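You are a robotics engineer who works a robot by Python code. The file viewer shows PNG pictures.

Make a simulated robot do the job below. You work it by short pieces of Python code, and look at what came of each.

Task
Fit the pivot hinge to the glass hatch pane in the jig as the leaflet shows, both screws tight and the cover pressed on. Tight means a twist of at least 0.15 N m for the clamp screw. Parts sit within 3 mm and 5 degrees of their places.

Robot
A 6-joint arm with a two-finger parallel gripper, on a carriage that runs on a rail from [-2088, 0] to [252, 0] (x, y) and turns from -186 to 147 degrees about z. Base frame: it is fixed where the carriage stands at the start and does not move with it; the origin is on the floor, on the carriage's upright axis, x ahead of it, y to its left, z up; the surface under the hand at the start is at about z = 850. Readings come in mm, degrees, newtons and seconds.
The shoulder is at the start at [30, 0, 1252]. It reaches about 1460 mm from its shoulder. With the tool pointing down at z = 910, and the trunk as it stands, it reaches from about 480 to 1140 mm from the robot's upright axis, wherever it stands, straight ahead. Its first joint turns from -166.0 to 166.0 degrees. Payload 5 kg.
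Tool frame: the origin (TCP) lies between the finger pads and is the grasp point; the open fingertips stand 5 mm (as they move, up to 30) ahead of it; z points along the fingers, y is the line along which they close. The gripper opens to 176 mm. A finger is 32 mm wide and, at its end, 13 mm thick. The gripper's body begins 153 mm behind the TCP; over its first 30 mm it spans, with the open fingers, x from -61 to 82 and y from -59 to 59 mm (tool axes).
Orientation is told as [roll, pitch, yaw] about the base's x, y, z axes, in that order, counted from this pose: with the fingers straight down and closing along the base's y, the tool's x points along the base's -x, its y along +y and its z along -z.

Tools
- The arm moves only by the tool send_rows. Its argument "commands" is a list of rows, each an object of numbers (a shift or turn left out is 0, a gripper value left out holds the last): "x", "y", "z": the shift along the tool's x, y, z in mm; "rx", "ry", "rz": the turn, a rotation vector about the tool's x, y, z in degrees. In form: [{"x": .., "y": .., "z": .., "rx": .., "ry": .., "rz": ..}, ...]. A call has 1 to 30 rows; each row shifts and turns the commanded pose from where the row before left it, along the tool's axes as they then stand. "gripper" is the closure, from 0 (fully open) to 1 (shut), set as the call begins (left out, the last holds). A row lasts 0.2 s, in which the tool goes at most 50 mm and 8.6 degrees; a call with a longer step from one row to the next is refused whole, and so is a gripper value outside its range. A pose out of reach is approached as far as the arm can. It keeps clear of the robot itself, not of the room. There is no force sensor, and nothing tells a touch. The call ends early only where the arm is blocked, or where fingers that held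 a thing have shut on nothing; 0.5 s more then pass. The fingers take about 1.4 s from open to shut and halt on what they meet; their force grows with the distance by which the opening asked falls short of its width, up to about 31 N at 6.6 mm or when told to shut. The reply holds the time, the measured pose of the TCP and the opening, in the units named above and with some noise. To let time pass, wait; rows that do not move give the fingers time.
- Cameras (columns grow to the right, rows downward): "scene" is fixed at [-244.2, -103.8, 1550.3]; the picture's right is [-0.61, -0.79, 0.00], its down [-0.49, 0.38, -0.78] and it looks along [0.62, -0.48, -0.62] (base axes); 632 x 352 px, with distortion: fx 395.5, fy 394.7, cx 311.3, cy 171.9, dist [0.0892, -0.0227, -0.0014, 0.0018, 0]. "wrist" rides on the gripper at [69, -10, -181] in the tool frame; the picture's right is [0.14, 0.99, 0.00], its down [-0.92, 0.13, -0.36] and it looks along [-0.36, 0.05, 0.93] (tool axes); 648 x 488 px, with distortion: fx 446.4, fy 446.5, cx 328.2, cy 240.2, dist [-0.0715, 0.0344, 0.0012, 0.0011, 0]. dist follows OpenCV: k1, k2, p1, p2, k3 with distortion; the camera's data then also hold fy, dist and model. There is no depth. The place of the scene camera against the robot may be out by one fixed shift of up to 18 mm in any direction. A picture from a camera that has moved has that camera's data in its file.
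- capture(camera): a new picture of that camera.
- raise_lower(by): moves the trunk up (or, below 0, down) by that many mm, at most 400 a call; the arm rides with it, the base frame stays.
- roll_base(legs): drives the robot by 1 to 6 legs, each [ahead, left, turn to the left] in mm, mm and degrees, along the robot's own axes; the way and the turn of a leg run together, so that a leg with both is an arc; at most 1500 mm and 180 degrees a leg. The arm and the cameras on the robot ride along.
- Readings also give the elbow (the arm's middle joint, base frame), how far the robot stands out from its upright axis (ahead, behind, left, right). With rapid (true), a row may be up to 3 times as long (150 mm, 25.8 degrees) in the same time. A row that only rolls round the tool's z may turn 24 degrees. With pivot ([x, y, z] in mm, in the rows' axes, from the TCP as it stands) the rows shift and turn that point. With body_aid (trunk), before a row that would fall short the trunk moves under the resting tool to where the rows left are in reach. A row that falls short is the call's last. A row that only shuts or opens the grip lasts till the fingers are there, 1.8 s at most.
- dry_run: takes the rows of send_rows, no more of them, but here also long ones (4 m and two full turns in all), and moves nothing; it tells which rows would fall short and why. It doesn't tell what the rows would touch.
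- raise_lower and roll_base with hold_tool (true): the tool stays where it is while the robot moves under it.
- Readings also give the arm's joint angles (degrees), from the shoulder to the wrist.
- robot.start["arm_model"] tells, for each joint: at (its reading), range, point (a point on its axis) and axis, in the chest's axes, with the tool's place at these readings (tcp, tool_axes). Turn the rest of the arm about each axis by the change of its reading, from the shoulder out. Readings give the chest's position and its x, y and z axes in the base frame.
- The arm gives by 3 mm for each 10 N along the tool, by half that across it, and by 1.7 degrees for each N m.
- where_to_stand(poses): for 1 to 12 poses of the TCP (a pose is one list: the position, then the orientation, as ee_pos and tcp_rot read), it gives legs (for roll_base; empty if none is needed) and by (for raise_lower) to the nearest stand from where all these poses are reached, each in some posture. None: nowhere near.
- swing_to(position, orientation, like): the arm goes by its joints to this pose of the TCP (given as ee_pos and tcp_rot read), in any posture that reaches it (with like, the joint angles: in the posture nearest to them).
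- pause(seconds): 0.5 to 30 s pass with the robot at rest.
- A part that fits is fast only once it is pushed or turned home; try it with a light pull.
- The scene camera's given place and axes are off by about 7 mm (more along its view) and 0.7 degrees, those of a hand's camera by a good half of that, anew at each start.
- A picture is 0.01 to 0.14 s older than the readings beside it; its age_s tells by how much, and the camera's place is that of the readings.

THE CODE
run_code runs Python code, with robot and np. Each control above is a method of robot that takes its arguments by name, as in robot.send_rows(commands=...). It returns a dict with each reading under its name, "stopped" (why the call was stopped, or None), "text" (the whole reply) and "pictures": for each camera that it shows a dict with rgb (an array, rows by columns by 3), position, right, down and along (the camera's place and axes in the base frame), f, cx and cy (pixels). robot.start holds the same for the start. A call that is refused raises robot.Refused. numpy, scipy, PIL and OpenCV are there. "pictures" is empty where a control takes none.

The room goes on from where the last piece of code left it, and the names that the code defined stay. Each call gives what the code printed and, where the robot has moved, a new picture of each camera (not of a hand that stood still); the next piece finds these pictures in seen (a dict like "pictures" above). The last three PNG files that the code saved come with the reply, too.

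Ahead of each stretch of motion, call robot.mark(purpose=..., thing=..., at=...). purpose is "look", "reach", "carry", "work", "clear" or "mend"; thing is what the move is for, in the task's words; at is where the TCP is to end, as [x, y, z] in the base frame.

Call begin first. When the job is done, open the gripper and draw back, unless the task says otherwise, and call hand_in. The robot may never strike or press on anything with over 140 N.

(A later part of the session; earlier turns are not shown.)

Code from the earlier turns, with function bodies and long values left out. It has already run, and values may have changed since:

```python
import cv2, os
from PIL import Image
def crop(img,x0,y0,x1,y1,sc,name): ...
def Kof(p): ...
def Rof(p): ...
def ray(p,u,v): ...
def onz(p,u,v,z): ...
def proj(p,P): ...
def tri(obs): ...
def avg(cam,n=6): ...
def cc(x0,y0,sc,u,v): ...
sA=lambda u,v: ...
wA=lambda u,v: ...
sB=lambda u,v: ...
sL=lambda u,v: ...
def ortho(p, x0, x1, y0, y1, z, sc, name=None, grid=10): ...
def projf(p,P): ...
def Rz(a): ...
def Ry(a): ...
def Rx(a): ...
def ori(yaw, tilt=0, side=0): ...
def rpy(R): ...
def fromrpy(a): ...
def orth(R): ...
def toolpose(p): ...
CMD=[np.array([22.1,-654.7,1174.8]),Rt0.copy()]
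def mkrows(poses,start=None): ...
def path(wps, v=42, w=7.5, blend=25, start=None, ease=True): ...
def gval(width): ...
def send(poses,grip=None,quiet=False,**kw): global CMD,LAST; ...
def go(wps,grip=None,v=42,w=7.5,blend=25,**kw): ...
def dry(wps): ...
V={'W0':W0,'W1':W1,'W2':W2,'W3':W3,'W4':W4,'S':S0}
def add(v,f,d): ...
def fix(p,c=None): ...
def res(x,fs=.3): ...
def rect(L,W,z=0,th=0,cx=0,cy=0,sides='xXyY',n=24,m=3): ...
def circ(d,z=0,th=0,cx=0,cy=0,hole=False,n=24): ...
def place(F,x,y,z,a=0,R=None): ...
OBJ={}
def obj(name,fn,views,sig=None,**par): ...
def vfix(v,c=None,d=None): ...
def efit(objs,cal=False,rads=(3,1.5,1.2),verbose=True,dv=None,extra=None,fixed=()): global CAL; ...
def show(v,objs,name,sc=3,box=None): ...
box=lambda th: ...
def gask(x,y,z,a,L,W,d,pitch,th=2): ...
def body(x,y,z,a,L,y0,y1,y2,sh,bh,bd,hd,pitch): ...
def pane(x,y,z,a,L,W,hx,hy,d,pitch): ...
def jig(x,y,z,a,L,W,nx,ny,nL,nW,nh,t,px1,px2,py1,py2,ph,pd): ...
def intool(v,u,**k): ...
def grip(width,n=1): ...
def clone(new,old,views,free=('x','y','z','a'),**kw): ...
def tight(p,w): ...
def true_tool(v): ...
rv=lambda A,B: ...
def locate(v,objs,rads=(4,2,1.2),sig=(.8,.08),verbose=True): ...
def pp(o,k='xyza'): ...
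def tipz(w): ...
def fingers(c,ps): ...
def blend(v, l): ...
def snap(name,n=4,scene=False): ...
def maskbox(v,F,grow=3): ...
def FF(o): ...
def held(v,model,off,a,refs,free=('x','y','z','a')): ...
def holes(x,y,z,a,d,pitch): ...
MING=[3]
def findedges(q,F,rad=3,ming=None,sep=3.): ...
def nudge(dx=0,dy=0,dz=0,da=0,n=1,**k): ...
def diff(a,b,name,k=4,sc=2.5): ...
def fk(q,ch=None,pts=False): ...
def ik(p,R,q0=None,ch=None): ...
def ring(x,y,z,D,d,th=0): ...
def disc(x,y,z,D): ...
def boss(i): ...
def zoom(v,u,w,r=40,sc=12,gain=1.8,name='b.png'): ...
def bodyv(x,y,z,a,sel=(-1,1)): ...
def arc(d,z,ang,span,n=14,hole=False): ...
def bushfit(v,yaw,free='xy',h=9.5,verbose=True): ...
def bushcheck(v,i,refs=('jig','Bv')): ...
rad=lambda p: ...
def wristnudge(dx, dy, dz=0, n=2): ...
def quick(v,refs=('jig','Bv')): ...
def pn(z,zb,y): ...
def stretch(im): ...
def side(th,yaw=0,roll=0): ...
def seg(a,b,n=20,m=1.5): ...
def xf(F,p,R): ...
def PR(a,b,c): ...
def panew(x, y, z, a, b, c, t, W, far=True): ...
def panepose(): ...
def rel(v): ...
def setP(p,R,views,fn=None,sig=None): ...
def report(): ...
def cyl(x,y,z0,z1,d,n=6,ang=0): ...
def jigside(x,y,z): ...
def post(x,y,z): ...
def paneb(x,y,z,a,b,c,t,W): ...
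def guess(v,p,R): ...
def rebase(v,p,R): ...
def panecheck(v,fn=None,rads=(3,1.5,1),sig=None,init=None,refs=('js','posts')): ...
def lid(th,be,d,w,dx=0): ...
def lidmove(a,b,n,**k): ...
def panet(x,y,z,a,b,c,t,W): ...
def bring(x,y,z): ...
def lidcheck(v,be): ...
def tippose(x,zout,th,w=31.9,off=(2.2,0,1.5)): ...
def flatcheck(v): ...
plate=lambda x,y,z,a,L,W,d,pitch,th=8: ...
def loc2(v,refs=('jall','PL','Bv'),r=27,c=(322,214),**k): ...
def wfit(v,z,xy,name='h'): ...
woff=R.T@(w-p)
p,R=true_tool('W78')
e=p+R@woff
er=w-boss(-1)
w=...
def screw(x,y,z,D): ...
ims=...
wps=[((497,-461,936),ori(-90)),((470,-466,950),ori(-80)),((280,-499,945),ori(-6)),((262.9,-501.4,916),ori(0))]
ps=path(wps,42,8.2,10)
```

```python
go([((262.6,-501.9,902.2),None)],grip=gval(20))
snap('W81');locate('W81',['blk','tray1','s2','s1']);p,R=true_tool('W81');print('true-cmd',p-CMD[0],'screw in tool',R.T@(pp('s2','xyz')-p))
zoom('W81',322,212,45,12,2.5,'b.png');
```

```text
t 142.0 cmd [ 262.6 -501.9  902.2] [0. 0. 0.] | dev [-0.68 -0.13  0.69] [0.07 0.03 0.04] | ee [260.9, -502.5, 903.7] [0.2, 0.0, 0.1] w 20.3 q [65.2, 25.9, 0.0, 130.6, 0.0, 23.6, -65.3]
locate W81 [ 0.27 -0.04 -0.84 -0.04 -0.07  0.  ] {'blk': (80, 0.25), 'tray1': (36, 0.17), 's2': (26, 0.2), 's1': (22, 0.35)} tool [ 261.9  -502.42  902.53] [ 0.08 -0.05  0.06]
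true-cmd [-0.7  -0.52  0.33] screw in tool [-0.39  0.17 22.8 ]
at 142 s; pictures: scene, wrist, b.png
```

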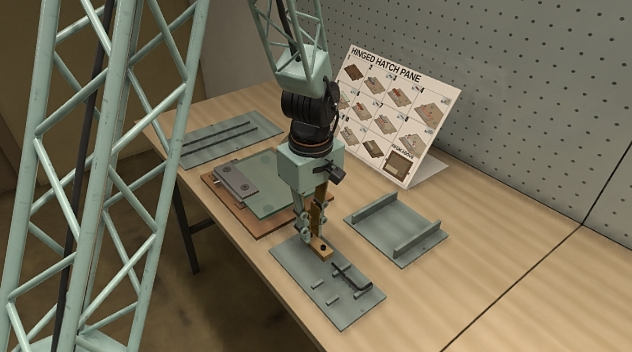

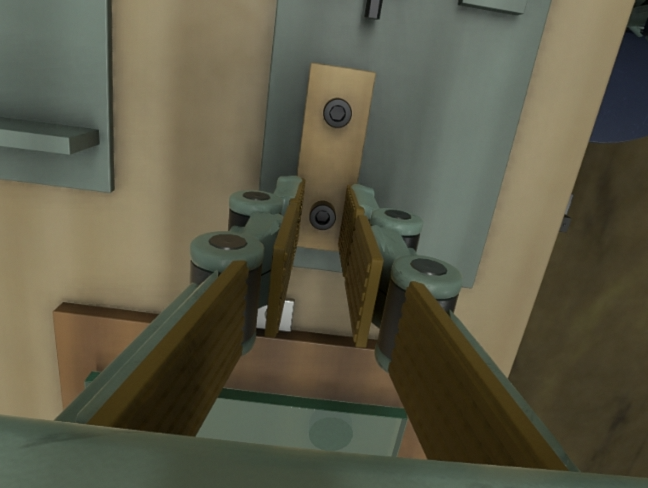

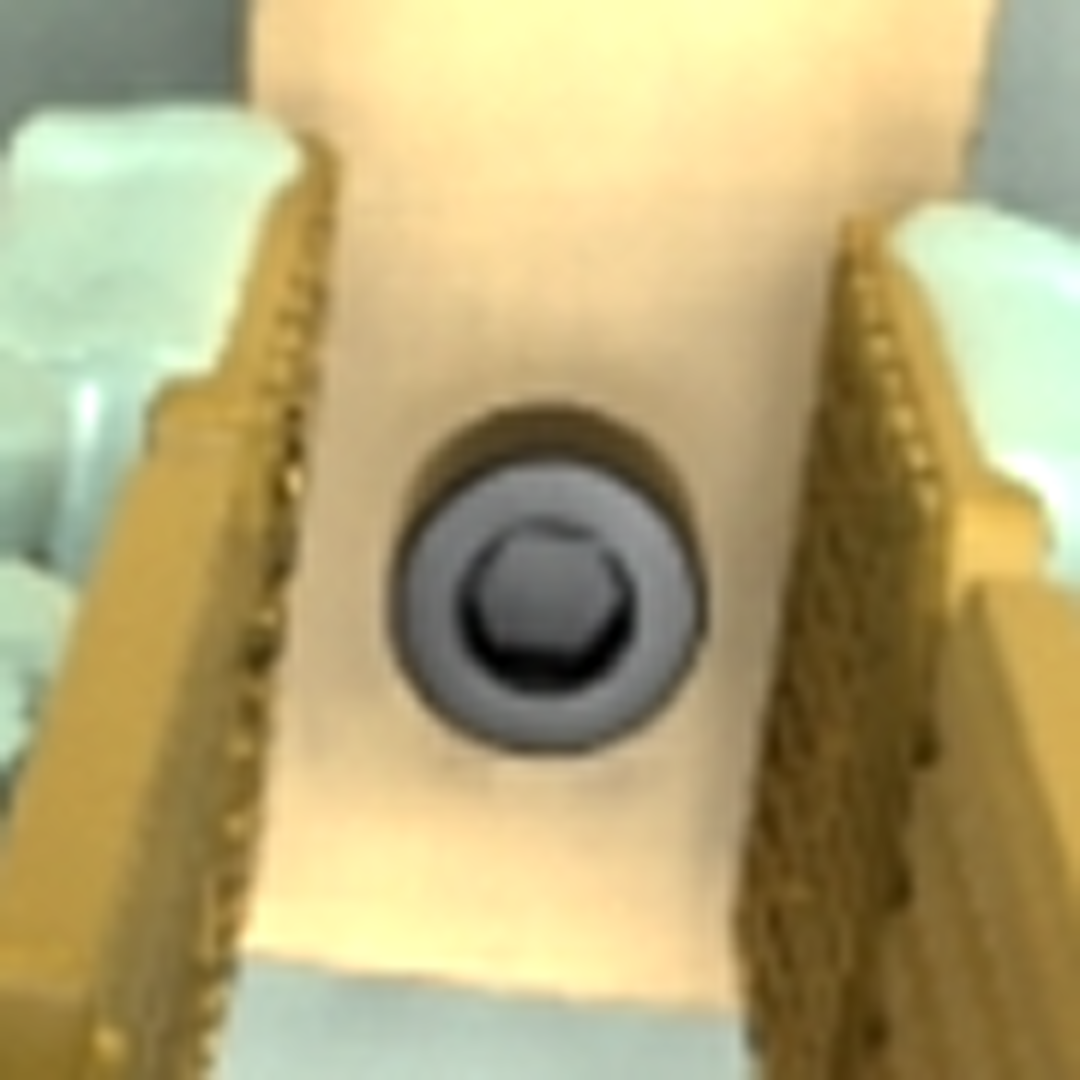

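```python
r=grip(4)
snap('W82');locate('W82',['blk','tray1','s1']);p,R=true_tool('W82');print('screw in tool',R.T@(pp('s2','xyz')-p))
if 10<r['grip_width']<14.5:
    robot.mark(purpose='carry',thing='first screw',at=[596.3,-461.6,935])
    p0=CMD[0].copy()
    ps=[(p0+[0,0,d],ori(0)) for d in (3,10,22)]
    ps+=path([((268,-501,950),ori(8)),((310,-496,966),ori(20)),((580,-463,964),ori(86)),((596.8,-461.3,944),ori(90))],42,8.2,10,start=ps[-1])
    send(ps)
    snap('W83');loc2('W83',['jall','PLo','WA'],sig=(1.2,.1))
    show('W83',['jall','PLo','WA','WB','Bv'],'a.png',2,(0,0,648,488));zoom('W83',322,212,45,12,3,'b.png');zoom('W82',322,212,45,12,3,'c.png');
```

```text
t 142.8 cmd [ 262.6 -501.9  902.2] [0. 0. 0.] | dev [-0.67  0.04  0.88] [0.06 0.03 0.04] | ee [260.9, -502.3, 903.8] [0.2, 0.0, 0.1] w 13.1 q [65.2, 25.9, 0.0, 130.6, 0.0, 23.6, -65.3]
locate W82 [ 0.36  0.07 -0.6  -0.05 -0.05  0.02] {'blk': (74, 0.21), 'tray1': (36, 0.21), 's1': (22, 0.36)} tool [ 261.92 -502.17  902.89] [ 0.05 -0.03  0.08]
screw in tool [-0.38 -0.07 23.17]
t 146.7 cmd [ 596.8 -461.3  944. ] [ 0.  0. 90.] | dev [-0.34  0.25 -0.5 ] [-0.06 -0.25 -0.06] | ee [596.2, -461.4, 945.2] [-0.3, 0.1, 90.0] w 13.1 q [39.2, 32.8, 0.0, 106.7, 0.1, 40.3, -129.3]
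locate W83 [-0.61  0.65  0.73 -0.01  0.04  0.02] {'jall': (52, 0.13), 'PLo': (76, 0.07), 'WA': (52, 0.59)} tool [ 595.58 -460.61  945.07] [-0.23  0.08 89.98]
true-cmd [-1.22  0.69  1.07]
at 147 s; pictures: scene, wrist, a.png, b.png, c.png
```

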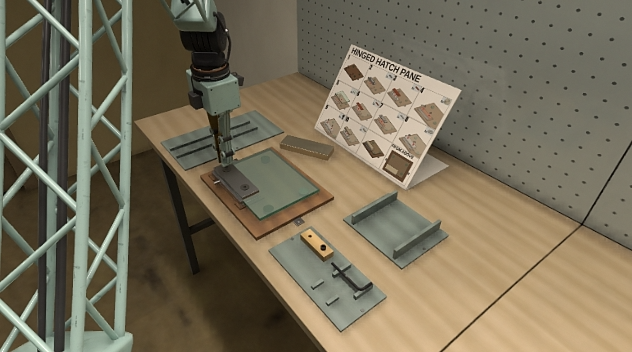

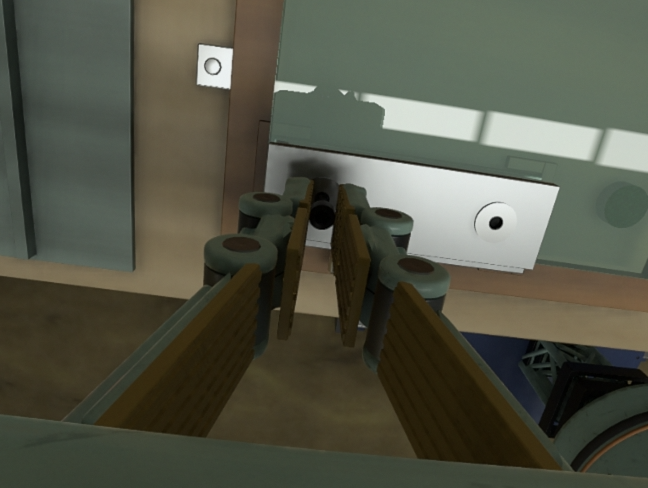

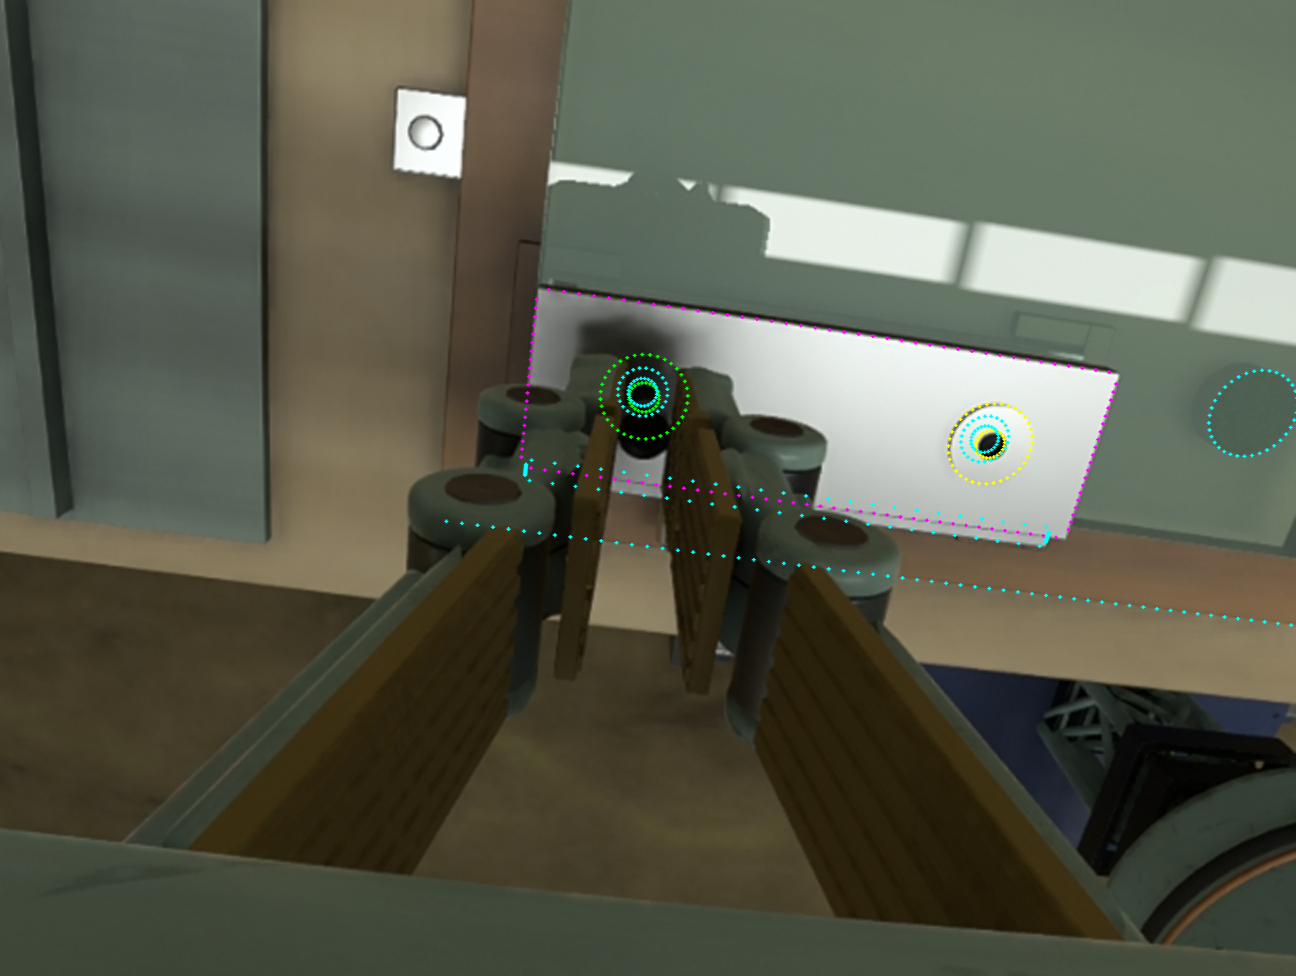

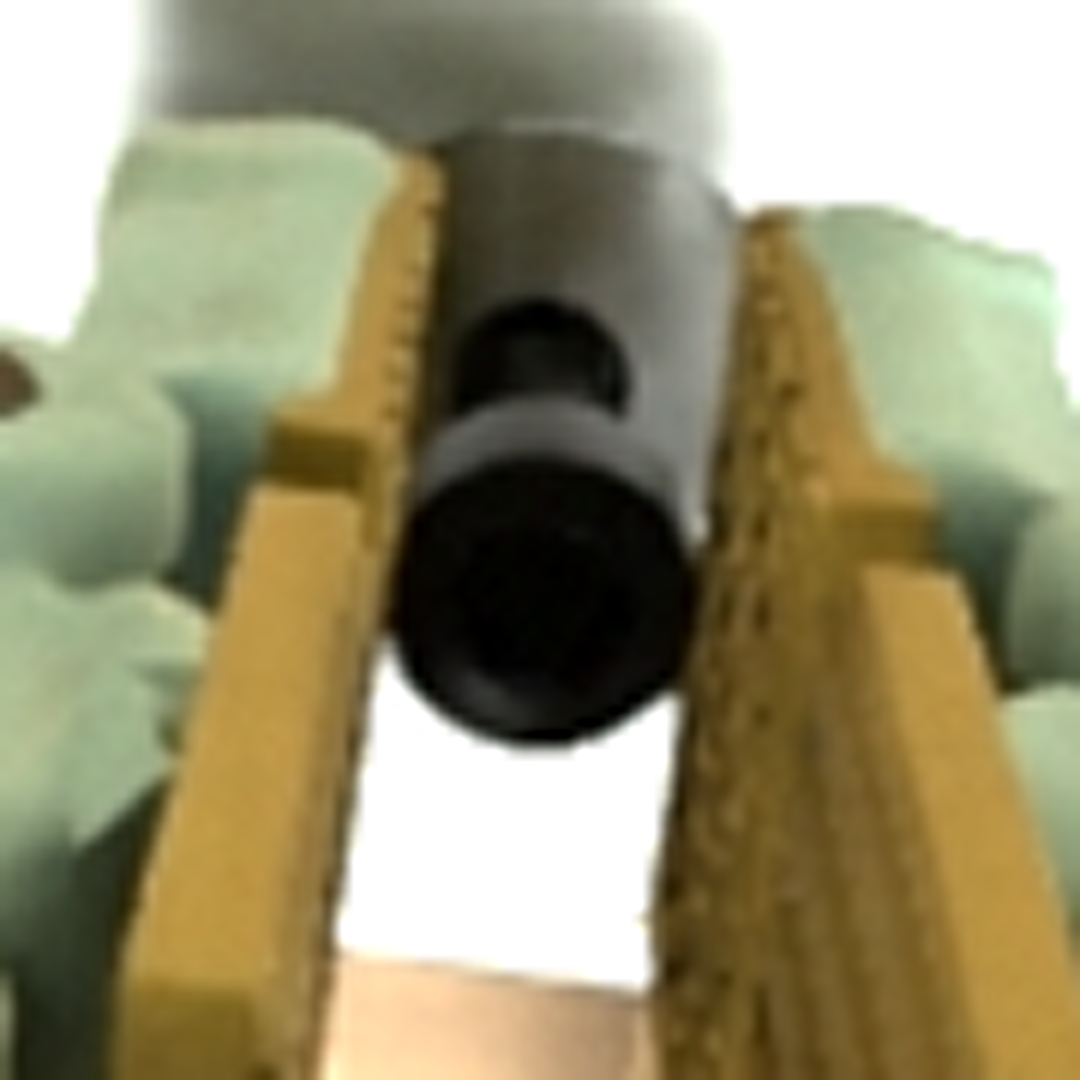

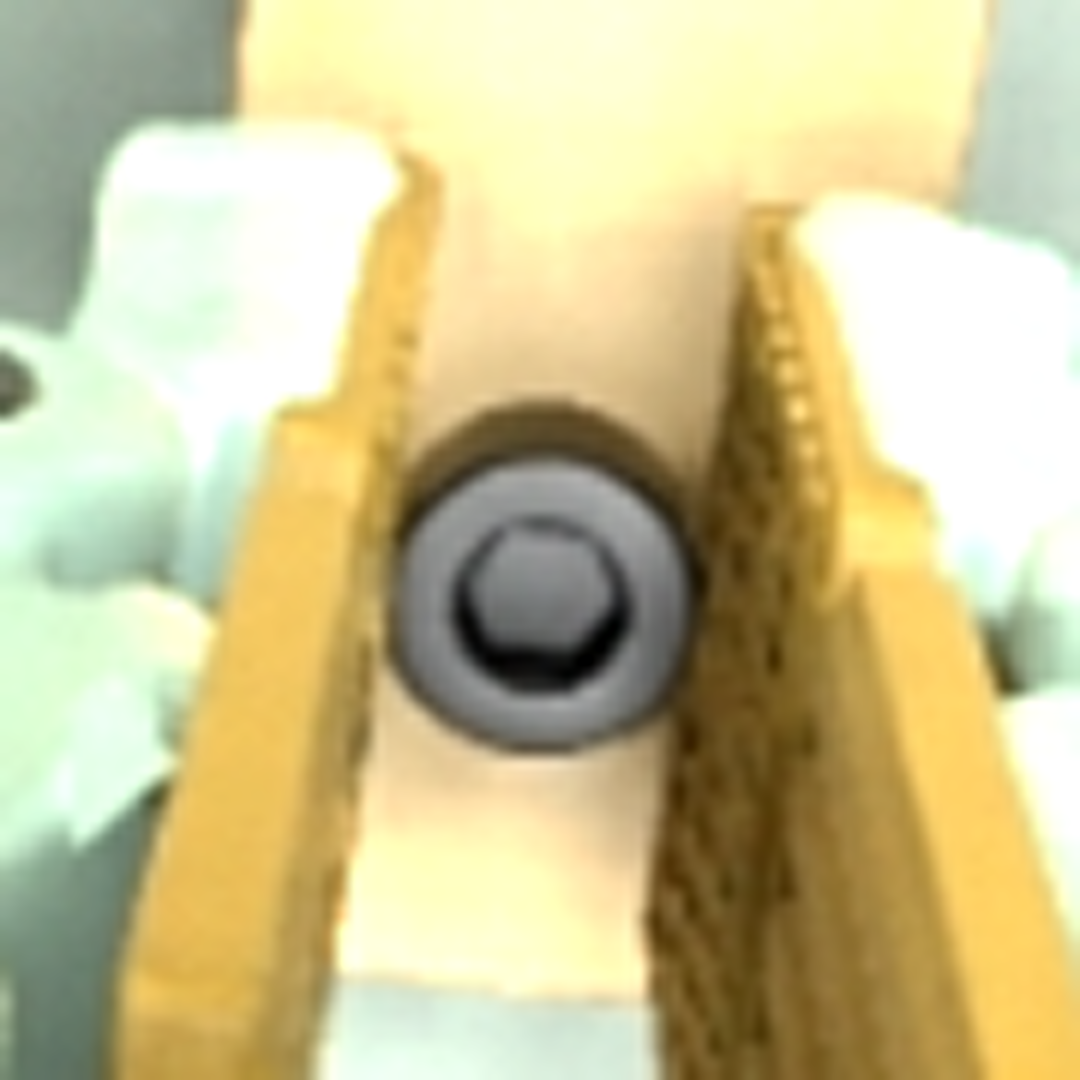

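```python
snap('W83',n=12,scene=True)
OBJ['WA']['par']['z']=892.3
loc2('W83',['jall','PLo'],sig=(1.2,.1))
clone('WA','WA',['W79','W83'],free=('x','y','z'));efit(['WA'])
obj('t',lambda x,y,z,d:place([circ(d,0,0,n=48)[[i for i in range(48) if 25<=i<=47]]],x,y,z),['W83'],sig=dict(z=0,d=.1),x=596.1,y=-461.7,z=892.3,d=8.3);m=V['W83']['mask'];V['W83']['mask']=m*0;MING[0]=1.5;efit(['t'],rads=(2,1.2));MING[0]=3;V['W83']['mask']=m
p,R=true_tool('W83');soff=np.array([-.38,0,23.0])
print('axis at washer',p+R@(soff+[0,0,29.5]))
def toolc(v,d,z,off=soff):
    p,R=true_tool(v);F=circ(d,0,0,n=24);F[:,:3]=(F[:,:3]+[off[0],off[1],z])@R.T+p;return F
def gam(v,u=322,w=212,r=30,sc=16,mx=40,Fs=()):
    im=cv2.resize(V[v]['rgbf'][w-r:w+r,u-r:u+r].astype(np.float32),None,fx=sc,fy=sc,interpolation=cv2.INTER_CUBIC)
    im=(np.clip(im/mx,0,1)**.6*255).astype(np.uint8).copy()
    for F,col in zip(Fs,[(0,255,255),(255,0,255),(255,255,0),(0,255,0),(255,0,0)]):
        for q in projf(vfix(v),F[:,:3]): cv2.circle(im,(int((q[0]-u+r+.5)*sc),int((q[1]-w+r+.5)*sc)),2,col,-1)
    return im
Image.fromarray(np.hstack([gam('W83'),gam('W83',Fs=[toolc('W83',13,23.4),toolc('W83',13,31),toolc('W83',8,43),toolc('W83',8,47),FF('t')])])).save('a.png')
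crop(V['SW83']['rgb'],205,145,255,195,20,'b.png')
```

```text
locate W83 [-0.49  0.65  0.7  -0.01  0.06  0.03] {'jall': (52, 0.14), 'PLo': (76, 0.06)} tool [ 595.63 -460.61  945.05] [-0.21  0.08 89.99]
true-cmd [-1.17  0.69  1.05]
WA {'x': 496.79, 'y': -461.23, 'z': 893.05, 'D': 24.05, 'd': 8.29} {'W79': (50, 0.26), 'W83': (57, 0.22)}
t {'x': 596.14, 'y': -461.32, 'z': 892.3, 'd': 8.3} {'W83': (23, 0.04)}
axis at washer [ 595.82 -460.3   892.55]
at 147 s; pictures: a.png, b.png
```

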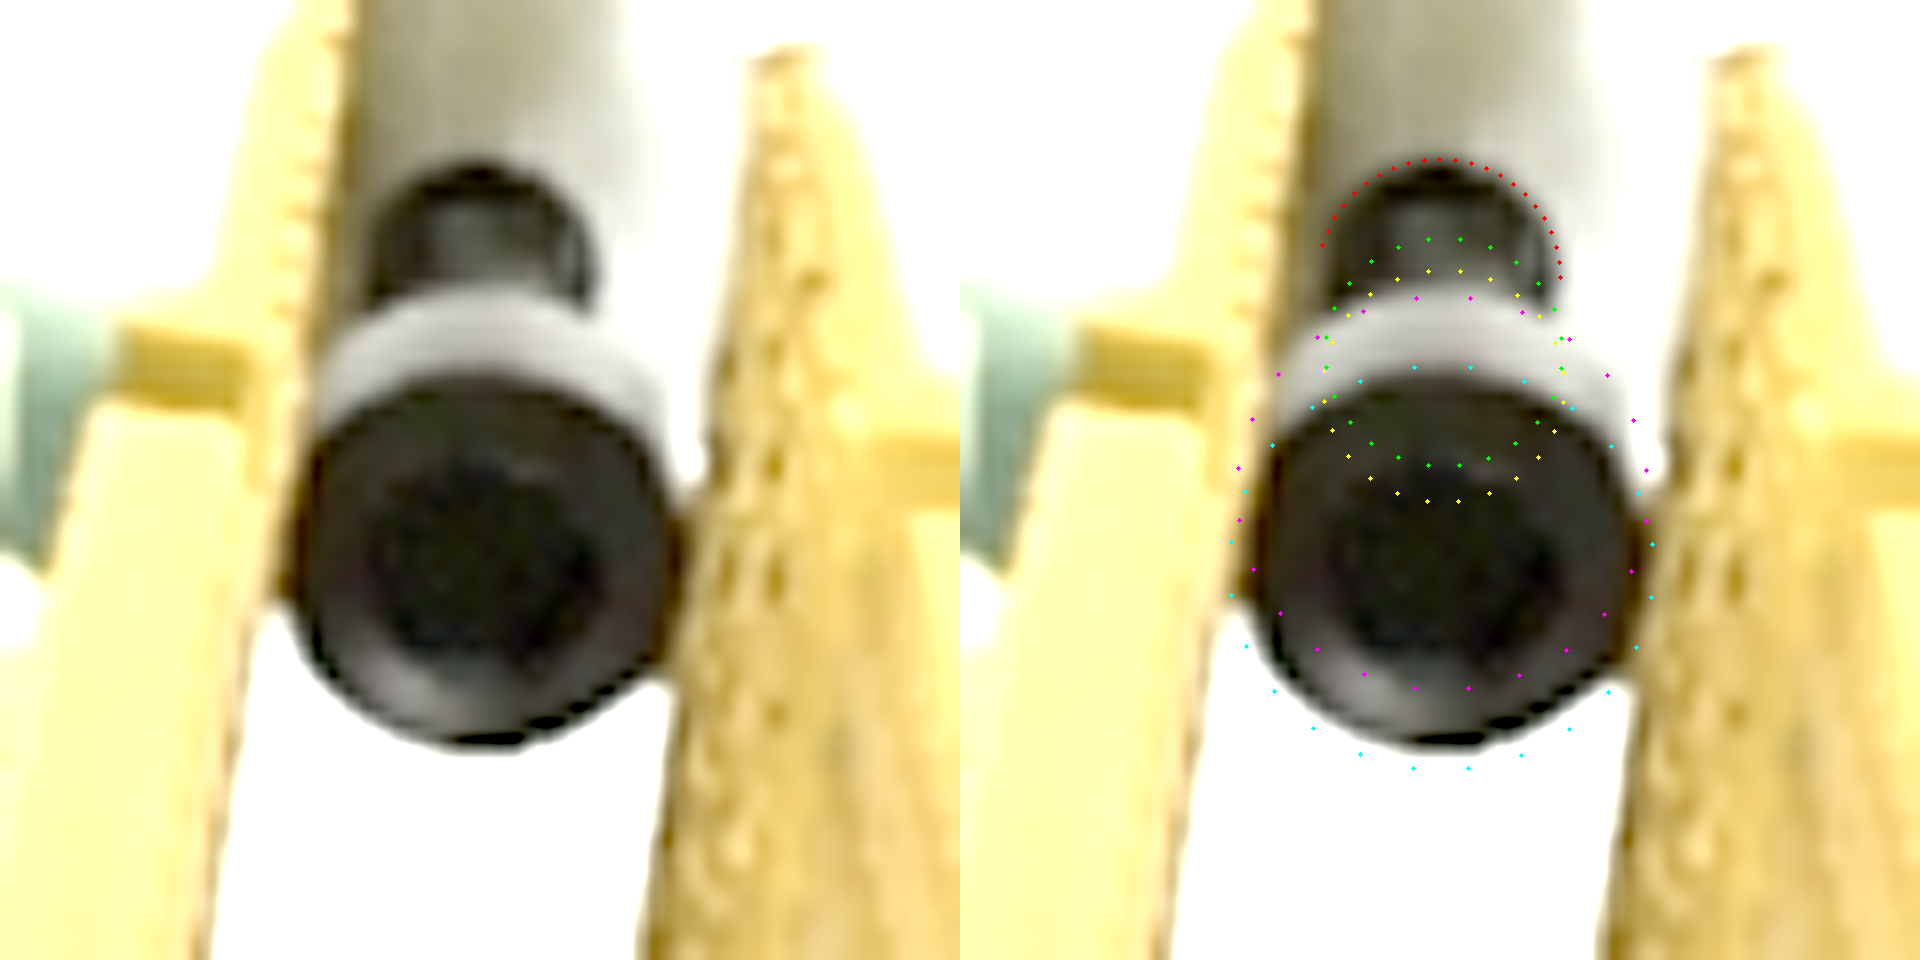

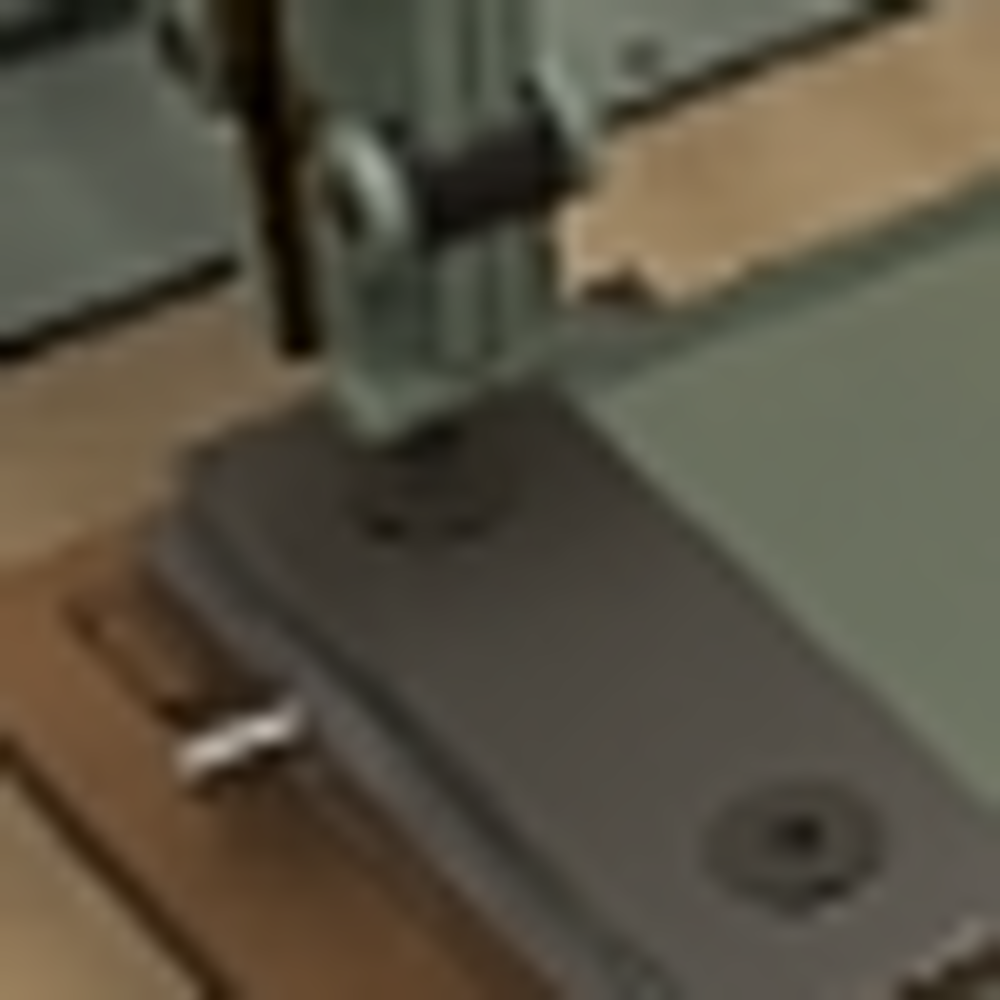

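```python
for o in ['WA','WB']: OBJ[o]['par']['z']=892.8
OBJ['WB']['par'].update(x=596.12,y=-461.52)
def sm(v,refs=('jall','PLo','WA'),n=6):
    snap(v,n=n);loc2(v,refs,sig=(1.2,.1),verbose=False);p,R=true_tool(v);print(v,'tool',p,rpy(R),'tip',p+R@(soff+[0,0,20]));return p,R
nudge(.3,-1.05,-7,n=2)
sm('W84')
Image.fromarray(np.hstack([gam('W84',mx=60),gam('W84',mx=60,Fs=[toolc('W84',13,23.4),toolc('W84',13,31),toolc('W84',8,43),FF('WB')])])).save('a.png')
```

```text
t 147.4 cmd [ 597.1  -462.35  937.  ] [ 0.  0. 90.] | dev [-2.16 -0.9   2.54] [-0.03 -0.18 -0.14] | ee [595.2, -462.3, 938.6] [-0.4, 0.1, 89.9] w 13.1 q [39.4, 33.2, 0.0, 106.9, 0.2, 39.6, -129.4]
true-cmd [-2.09  0.18  1.61]
W84 tool [ 595.01 -462.17  938.61] [-0.24  0.07 89.95] tip [ 595.19 -461.84  895.61]
at 147 s; pictures: scene, wrist, a.png
```

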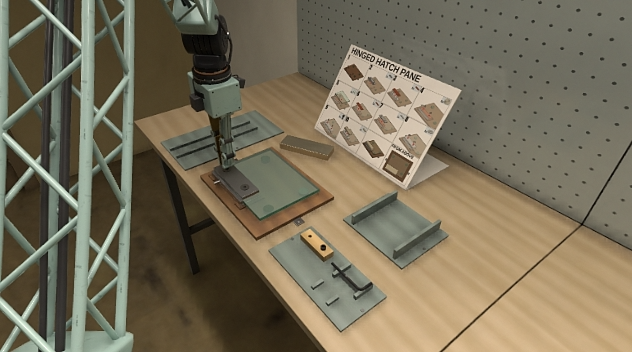

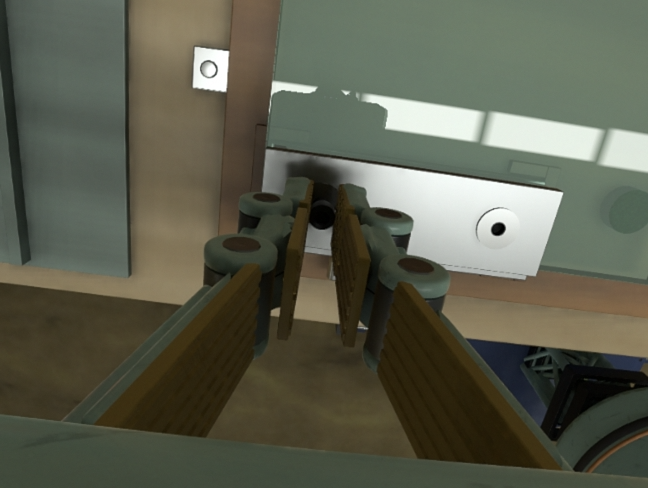

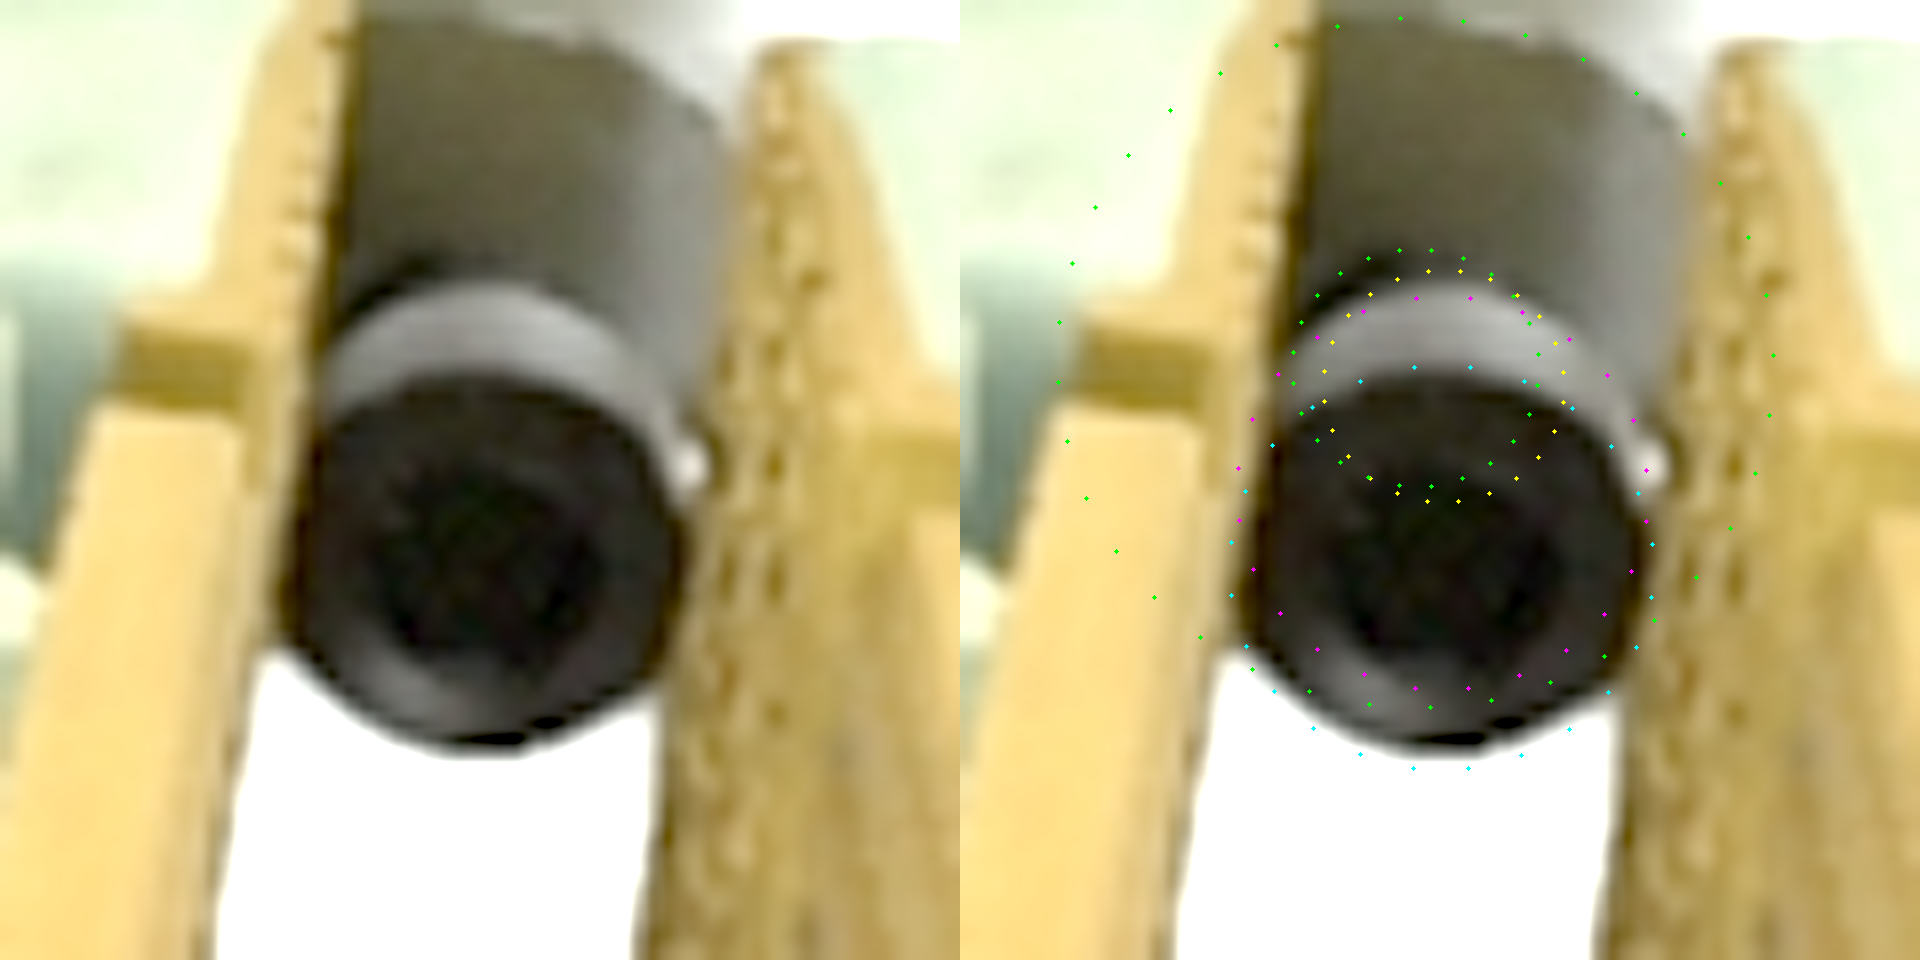

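```python
soff=np.array([-.2,0,23.0])
nudge(.6,.35,-1.8,n=2)
sm('W85')
Image.fromarray(np.hstack([gam('W85',mx=60),gam('W85',mx=60,Fs=[toolc('W85',13,23.4,soff),toolc('W85',13,31,soff),toolc('W85',8,43,soff),FF('WB')])])).save('a.png')
```

```text
t 148.2 cmd [ 597.7 -462.   935.2] [ 0.  0. 90.] | dev [-1.6   0.62  1.48] [-0.   -0.13 -0.08] | ee [596.6, -462.0, 936.4] [-0.3, 0.1, 89.9] w 13.1 q [39.2, 33.3, 0.0, 107.0, 0.2, 39.5, -129.3]
true-cmd [-1.34  0.7   0.95]
W85 tool [ 596.36 -461.3   936.15] [-0.18  0.04 89.96] tip [ 596.49 -461.13  893.15]
at 148 s; pictures: scene, wrist, a.png
```

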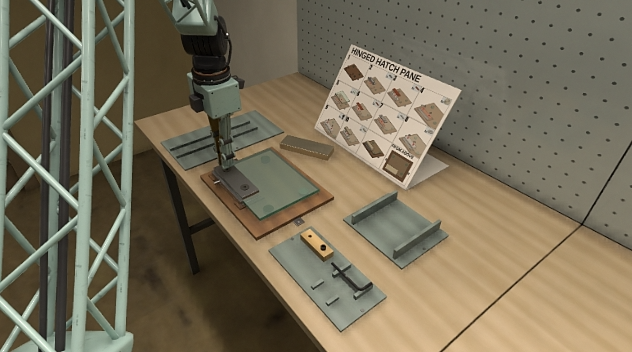

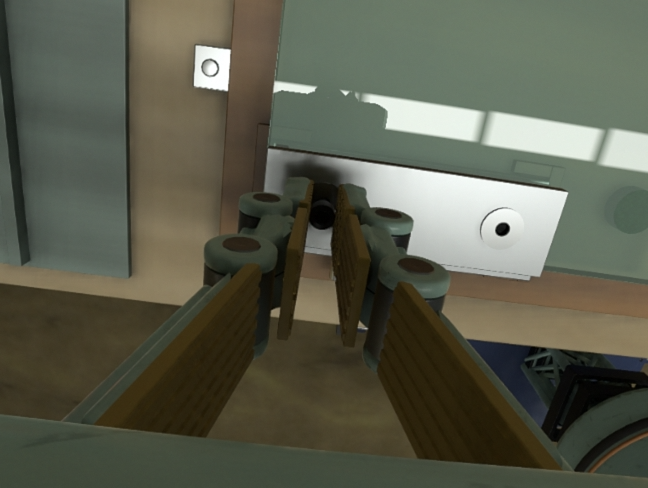

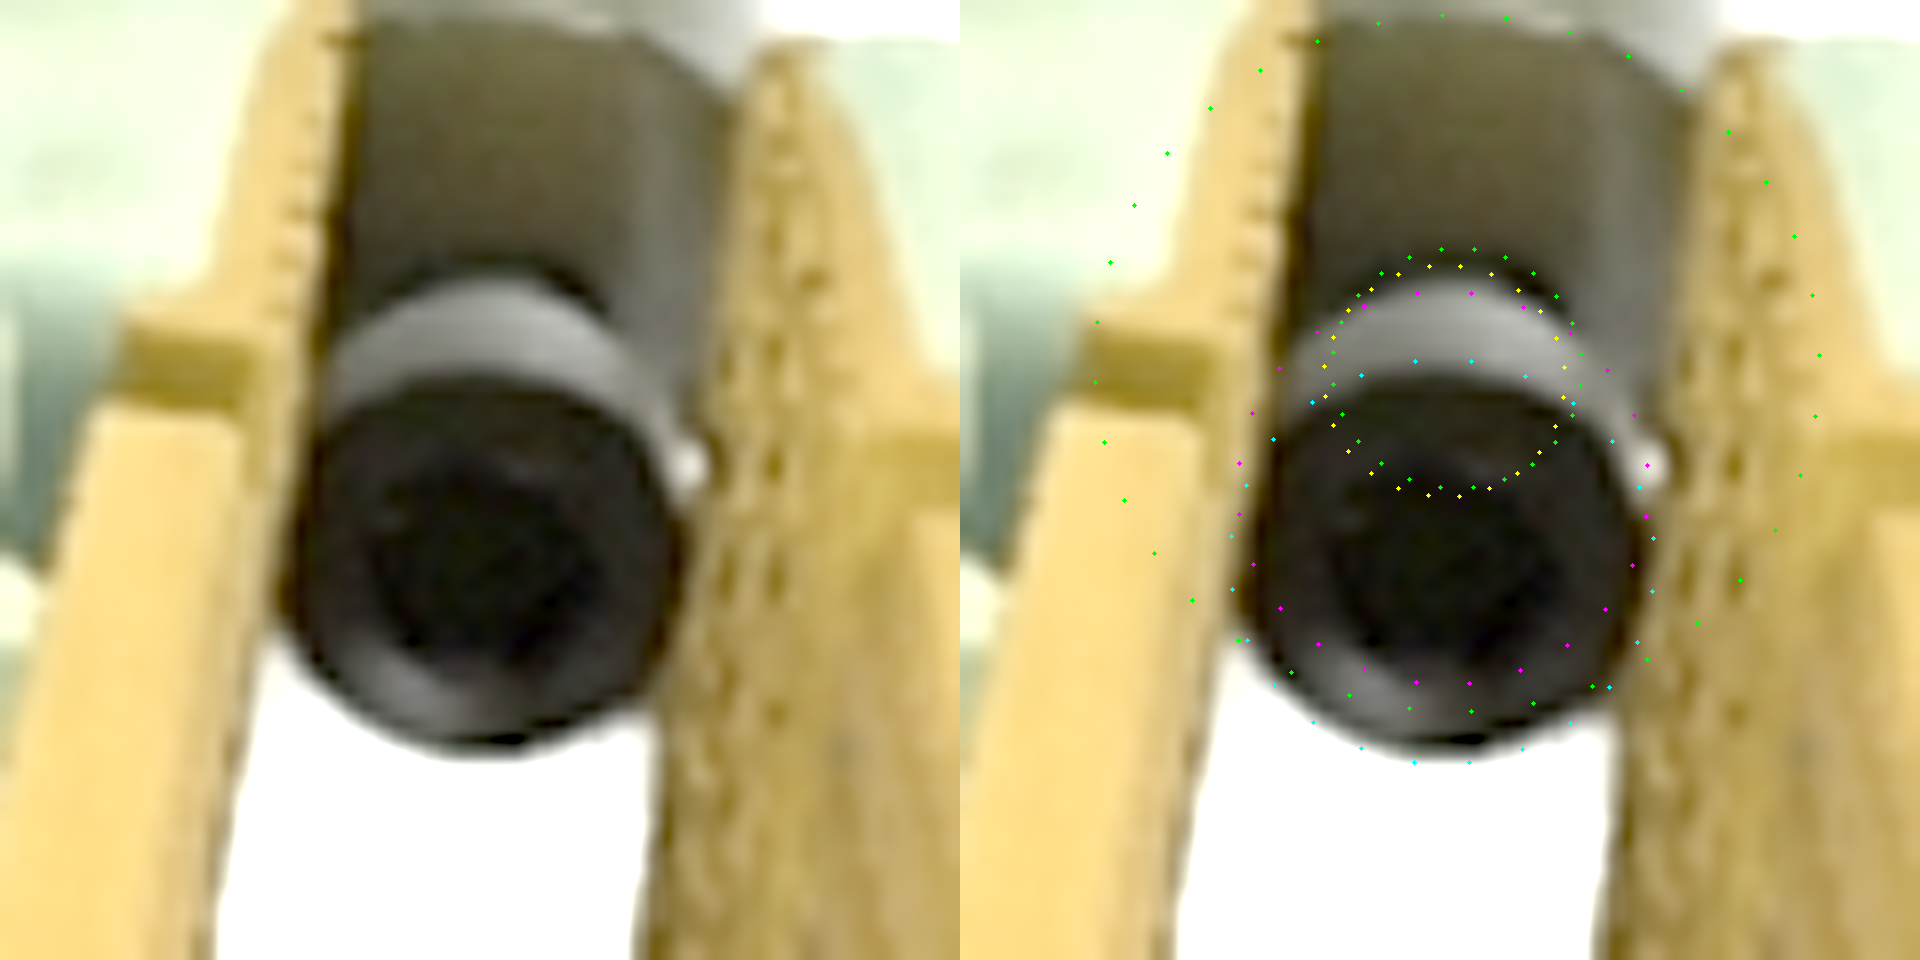

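```python
p,R=CMD
send([(p+[-.15,-.2,-d],R) for d in (1,2.5,4.5)])
sm('W86')
Image.fromarray(np.hstack([gam('W86',mx=60),gam('W86',mx=60,Fs=[toolc('W86',13,23.4,soff),toolc('W86',13,31,soff),toolc('W86',8,43,soff),FF('WB')])])).save('a.png')
```

```text
t 149.0 cmd [ 597.55 -462.2   930.7 ] [ 0.  0. 90.] | dev [-2.06  1.32  0.92] [ 0.03 -0.11 -0.12] | ee [596.3, -462.0, 932.3] [-0.3, 0.0, 89.9] w 13.1 q [39.3, 33.6, 0.0, 107.1, 0.2, 39.1, -129.3]
true-cmd [-1.44  0.82  0.79]
W86 tool [ 596.11 -461.38  931.49] [-0.17  0.   89.94] tip [ 596.24 -461.18  888.49]
at 149 s; pictures: scene, wrist, a.png
```

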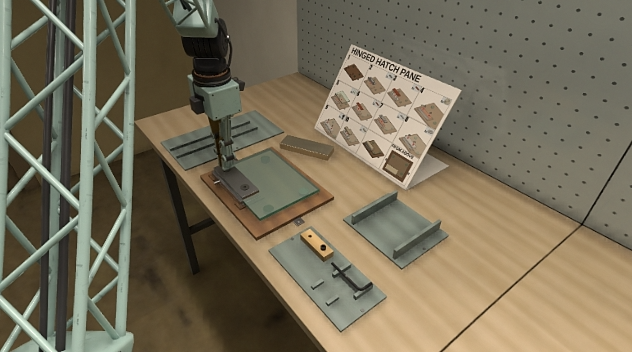

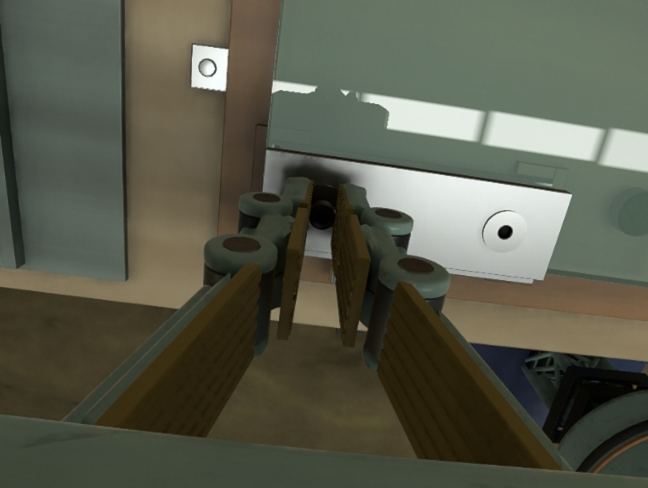

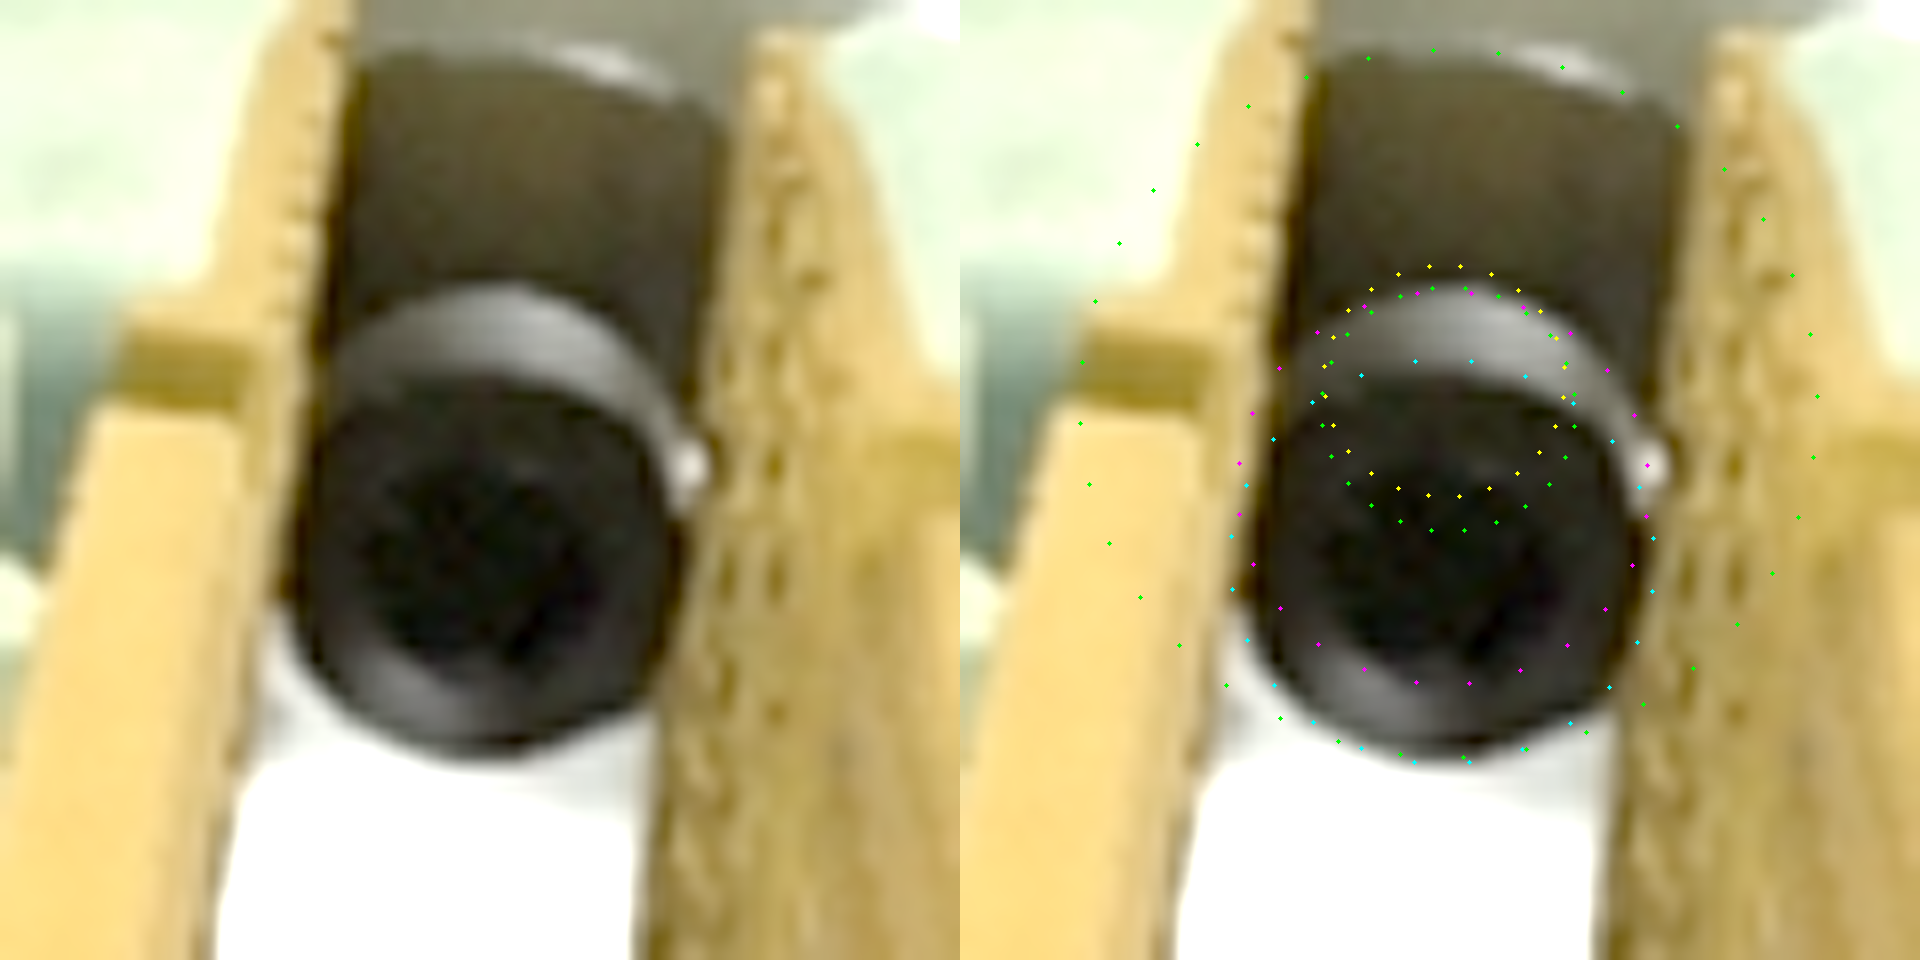

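```python
p,R=CMD
send([(p+[.2,-.15,-d],R) for d in (1,2.5,4.2)])
sm('W87')
Image.fromarray(np.hstack([gam('W87',mx=60),gam('W87',mx=60,Fs=[toolc('W87',13,23.4,soff),toolc('W87',13,31,soff),FF('WB')])])).save('a.png')
```

```text
t 149.8 cmd [ 597.75 -462.35  926.5 ] [ 0.  0. 90.] | dev [-1.02  1.33  2.51] [ 0.11 -0.17 -0.07] | ee [597.5, -463.1, 928.4] [-0.3, 0.0, 89.9] w 13.1 q [39.2, 33.9, 0.0, 107.1, 0.2, 38.9, -129.3]
true-cmd [-0.77  0.58  2.07]
W87 tool [ 596.98 -461.77  928.57] [-0.12 -0.07 90.02] tip [ 597.08 -461.51  885.57]
at 150 s; pictures: scene, wrist, a.png
```

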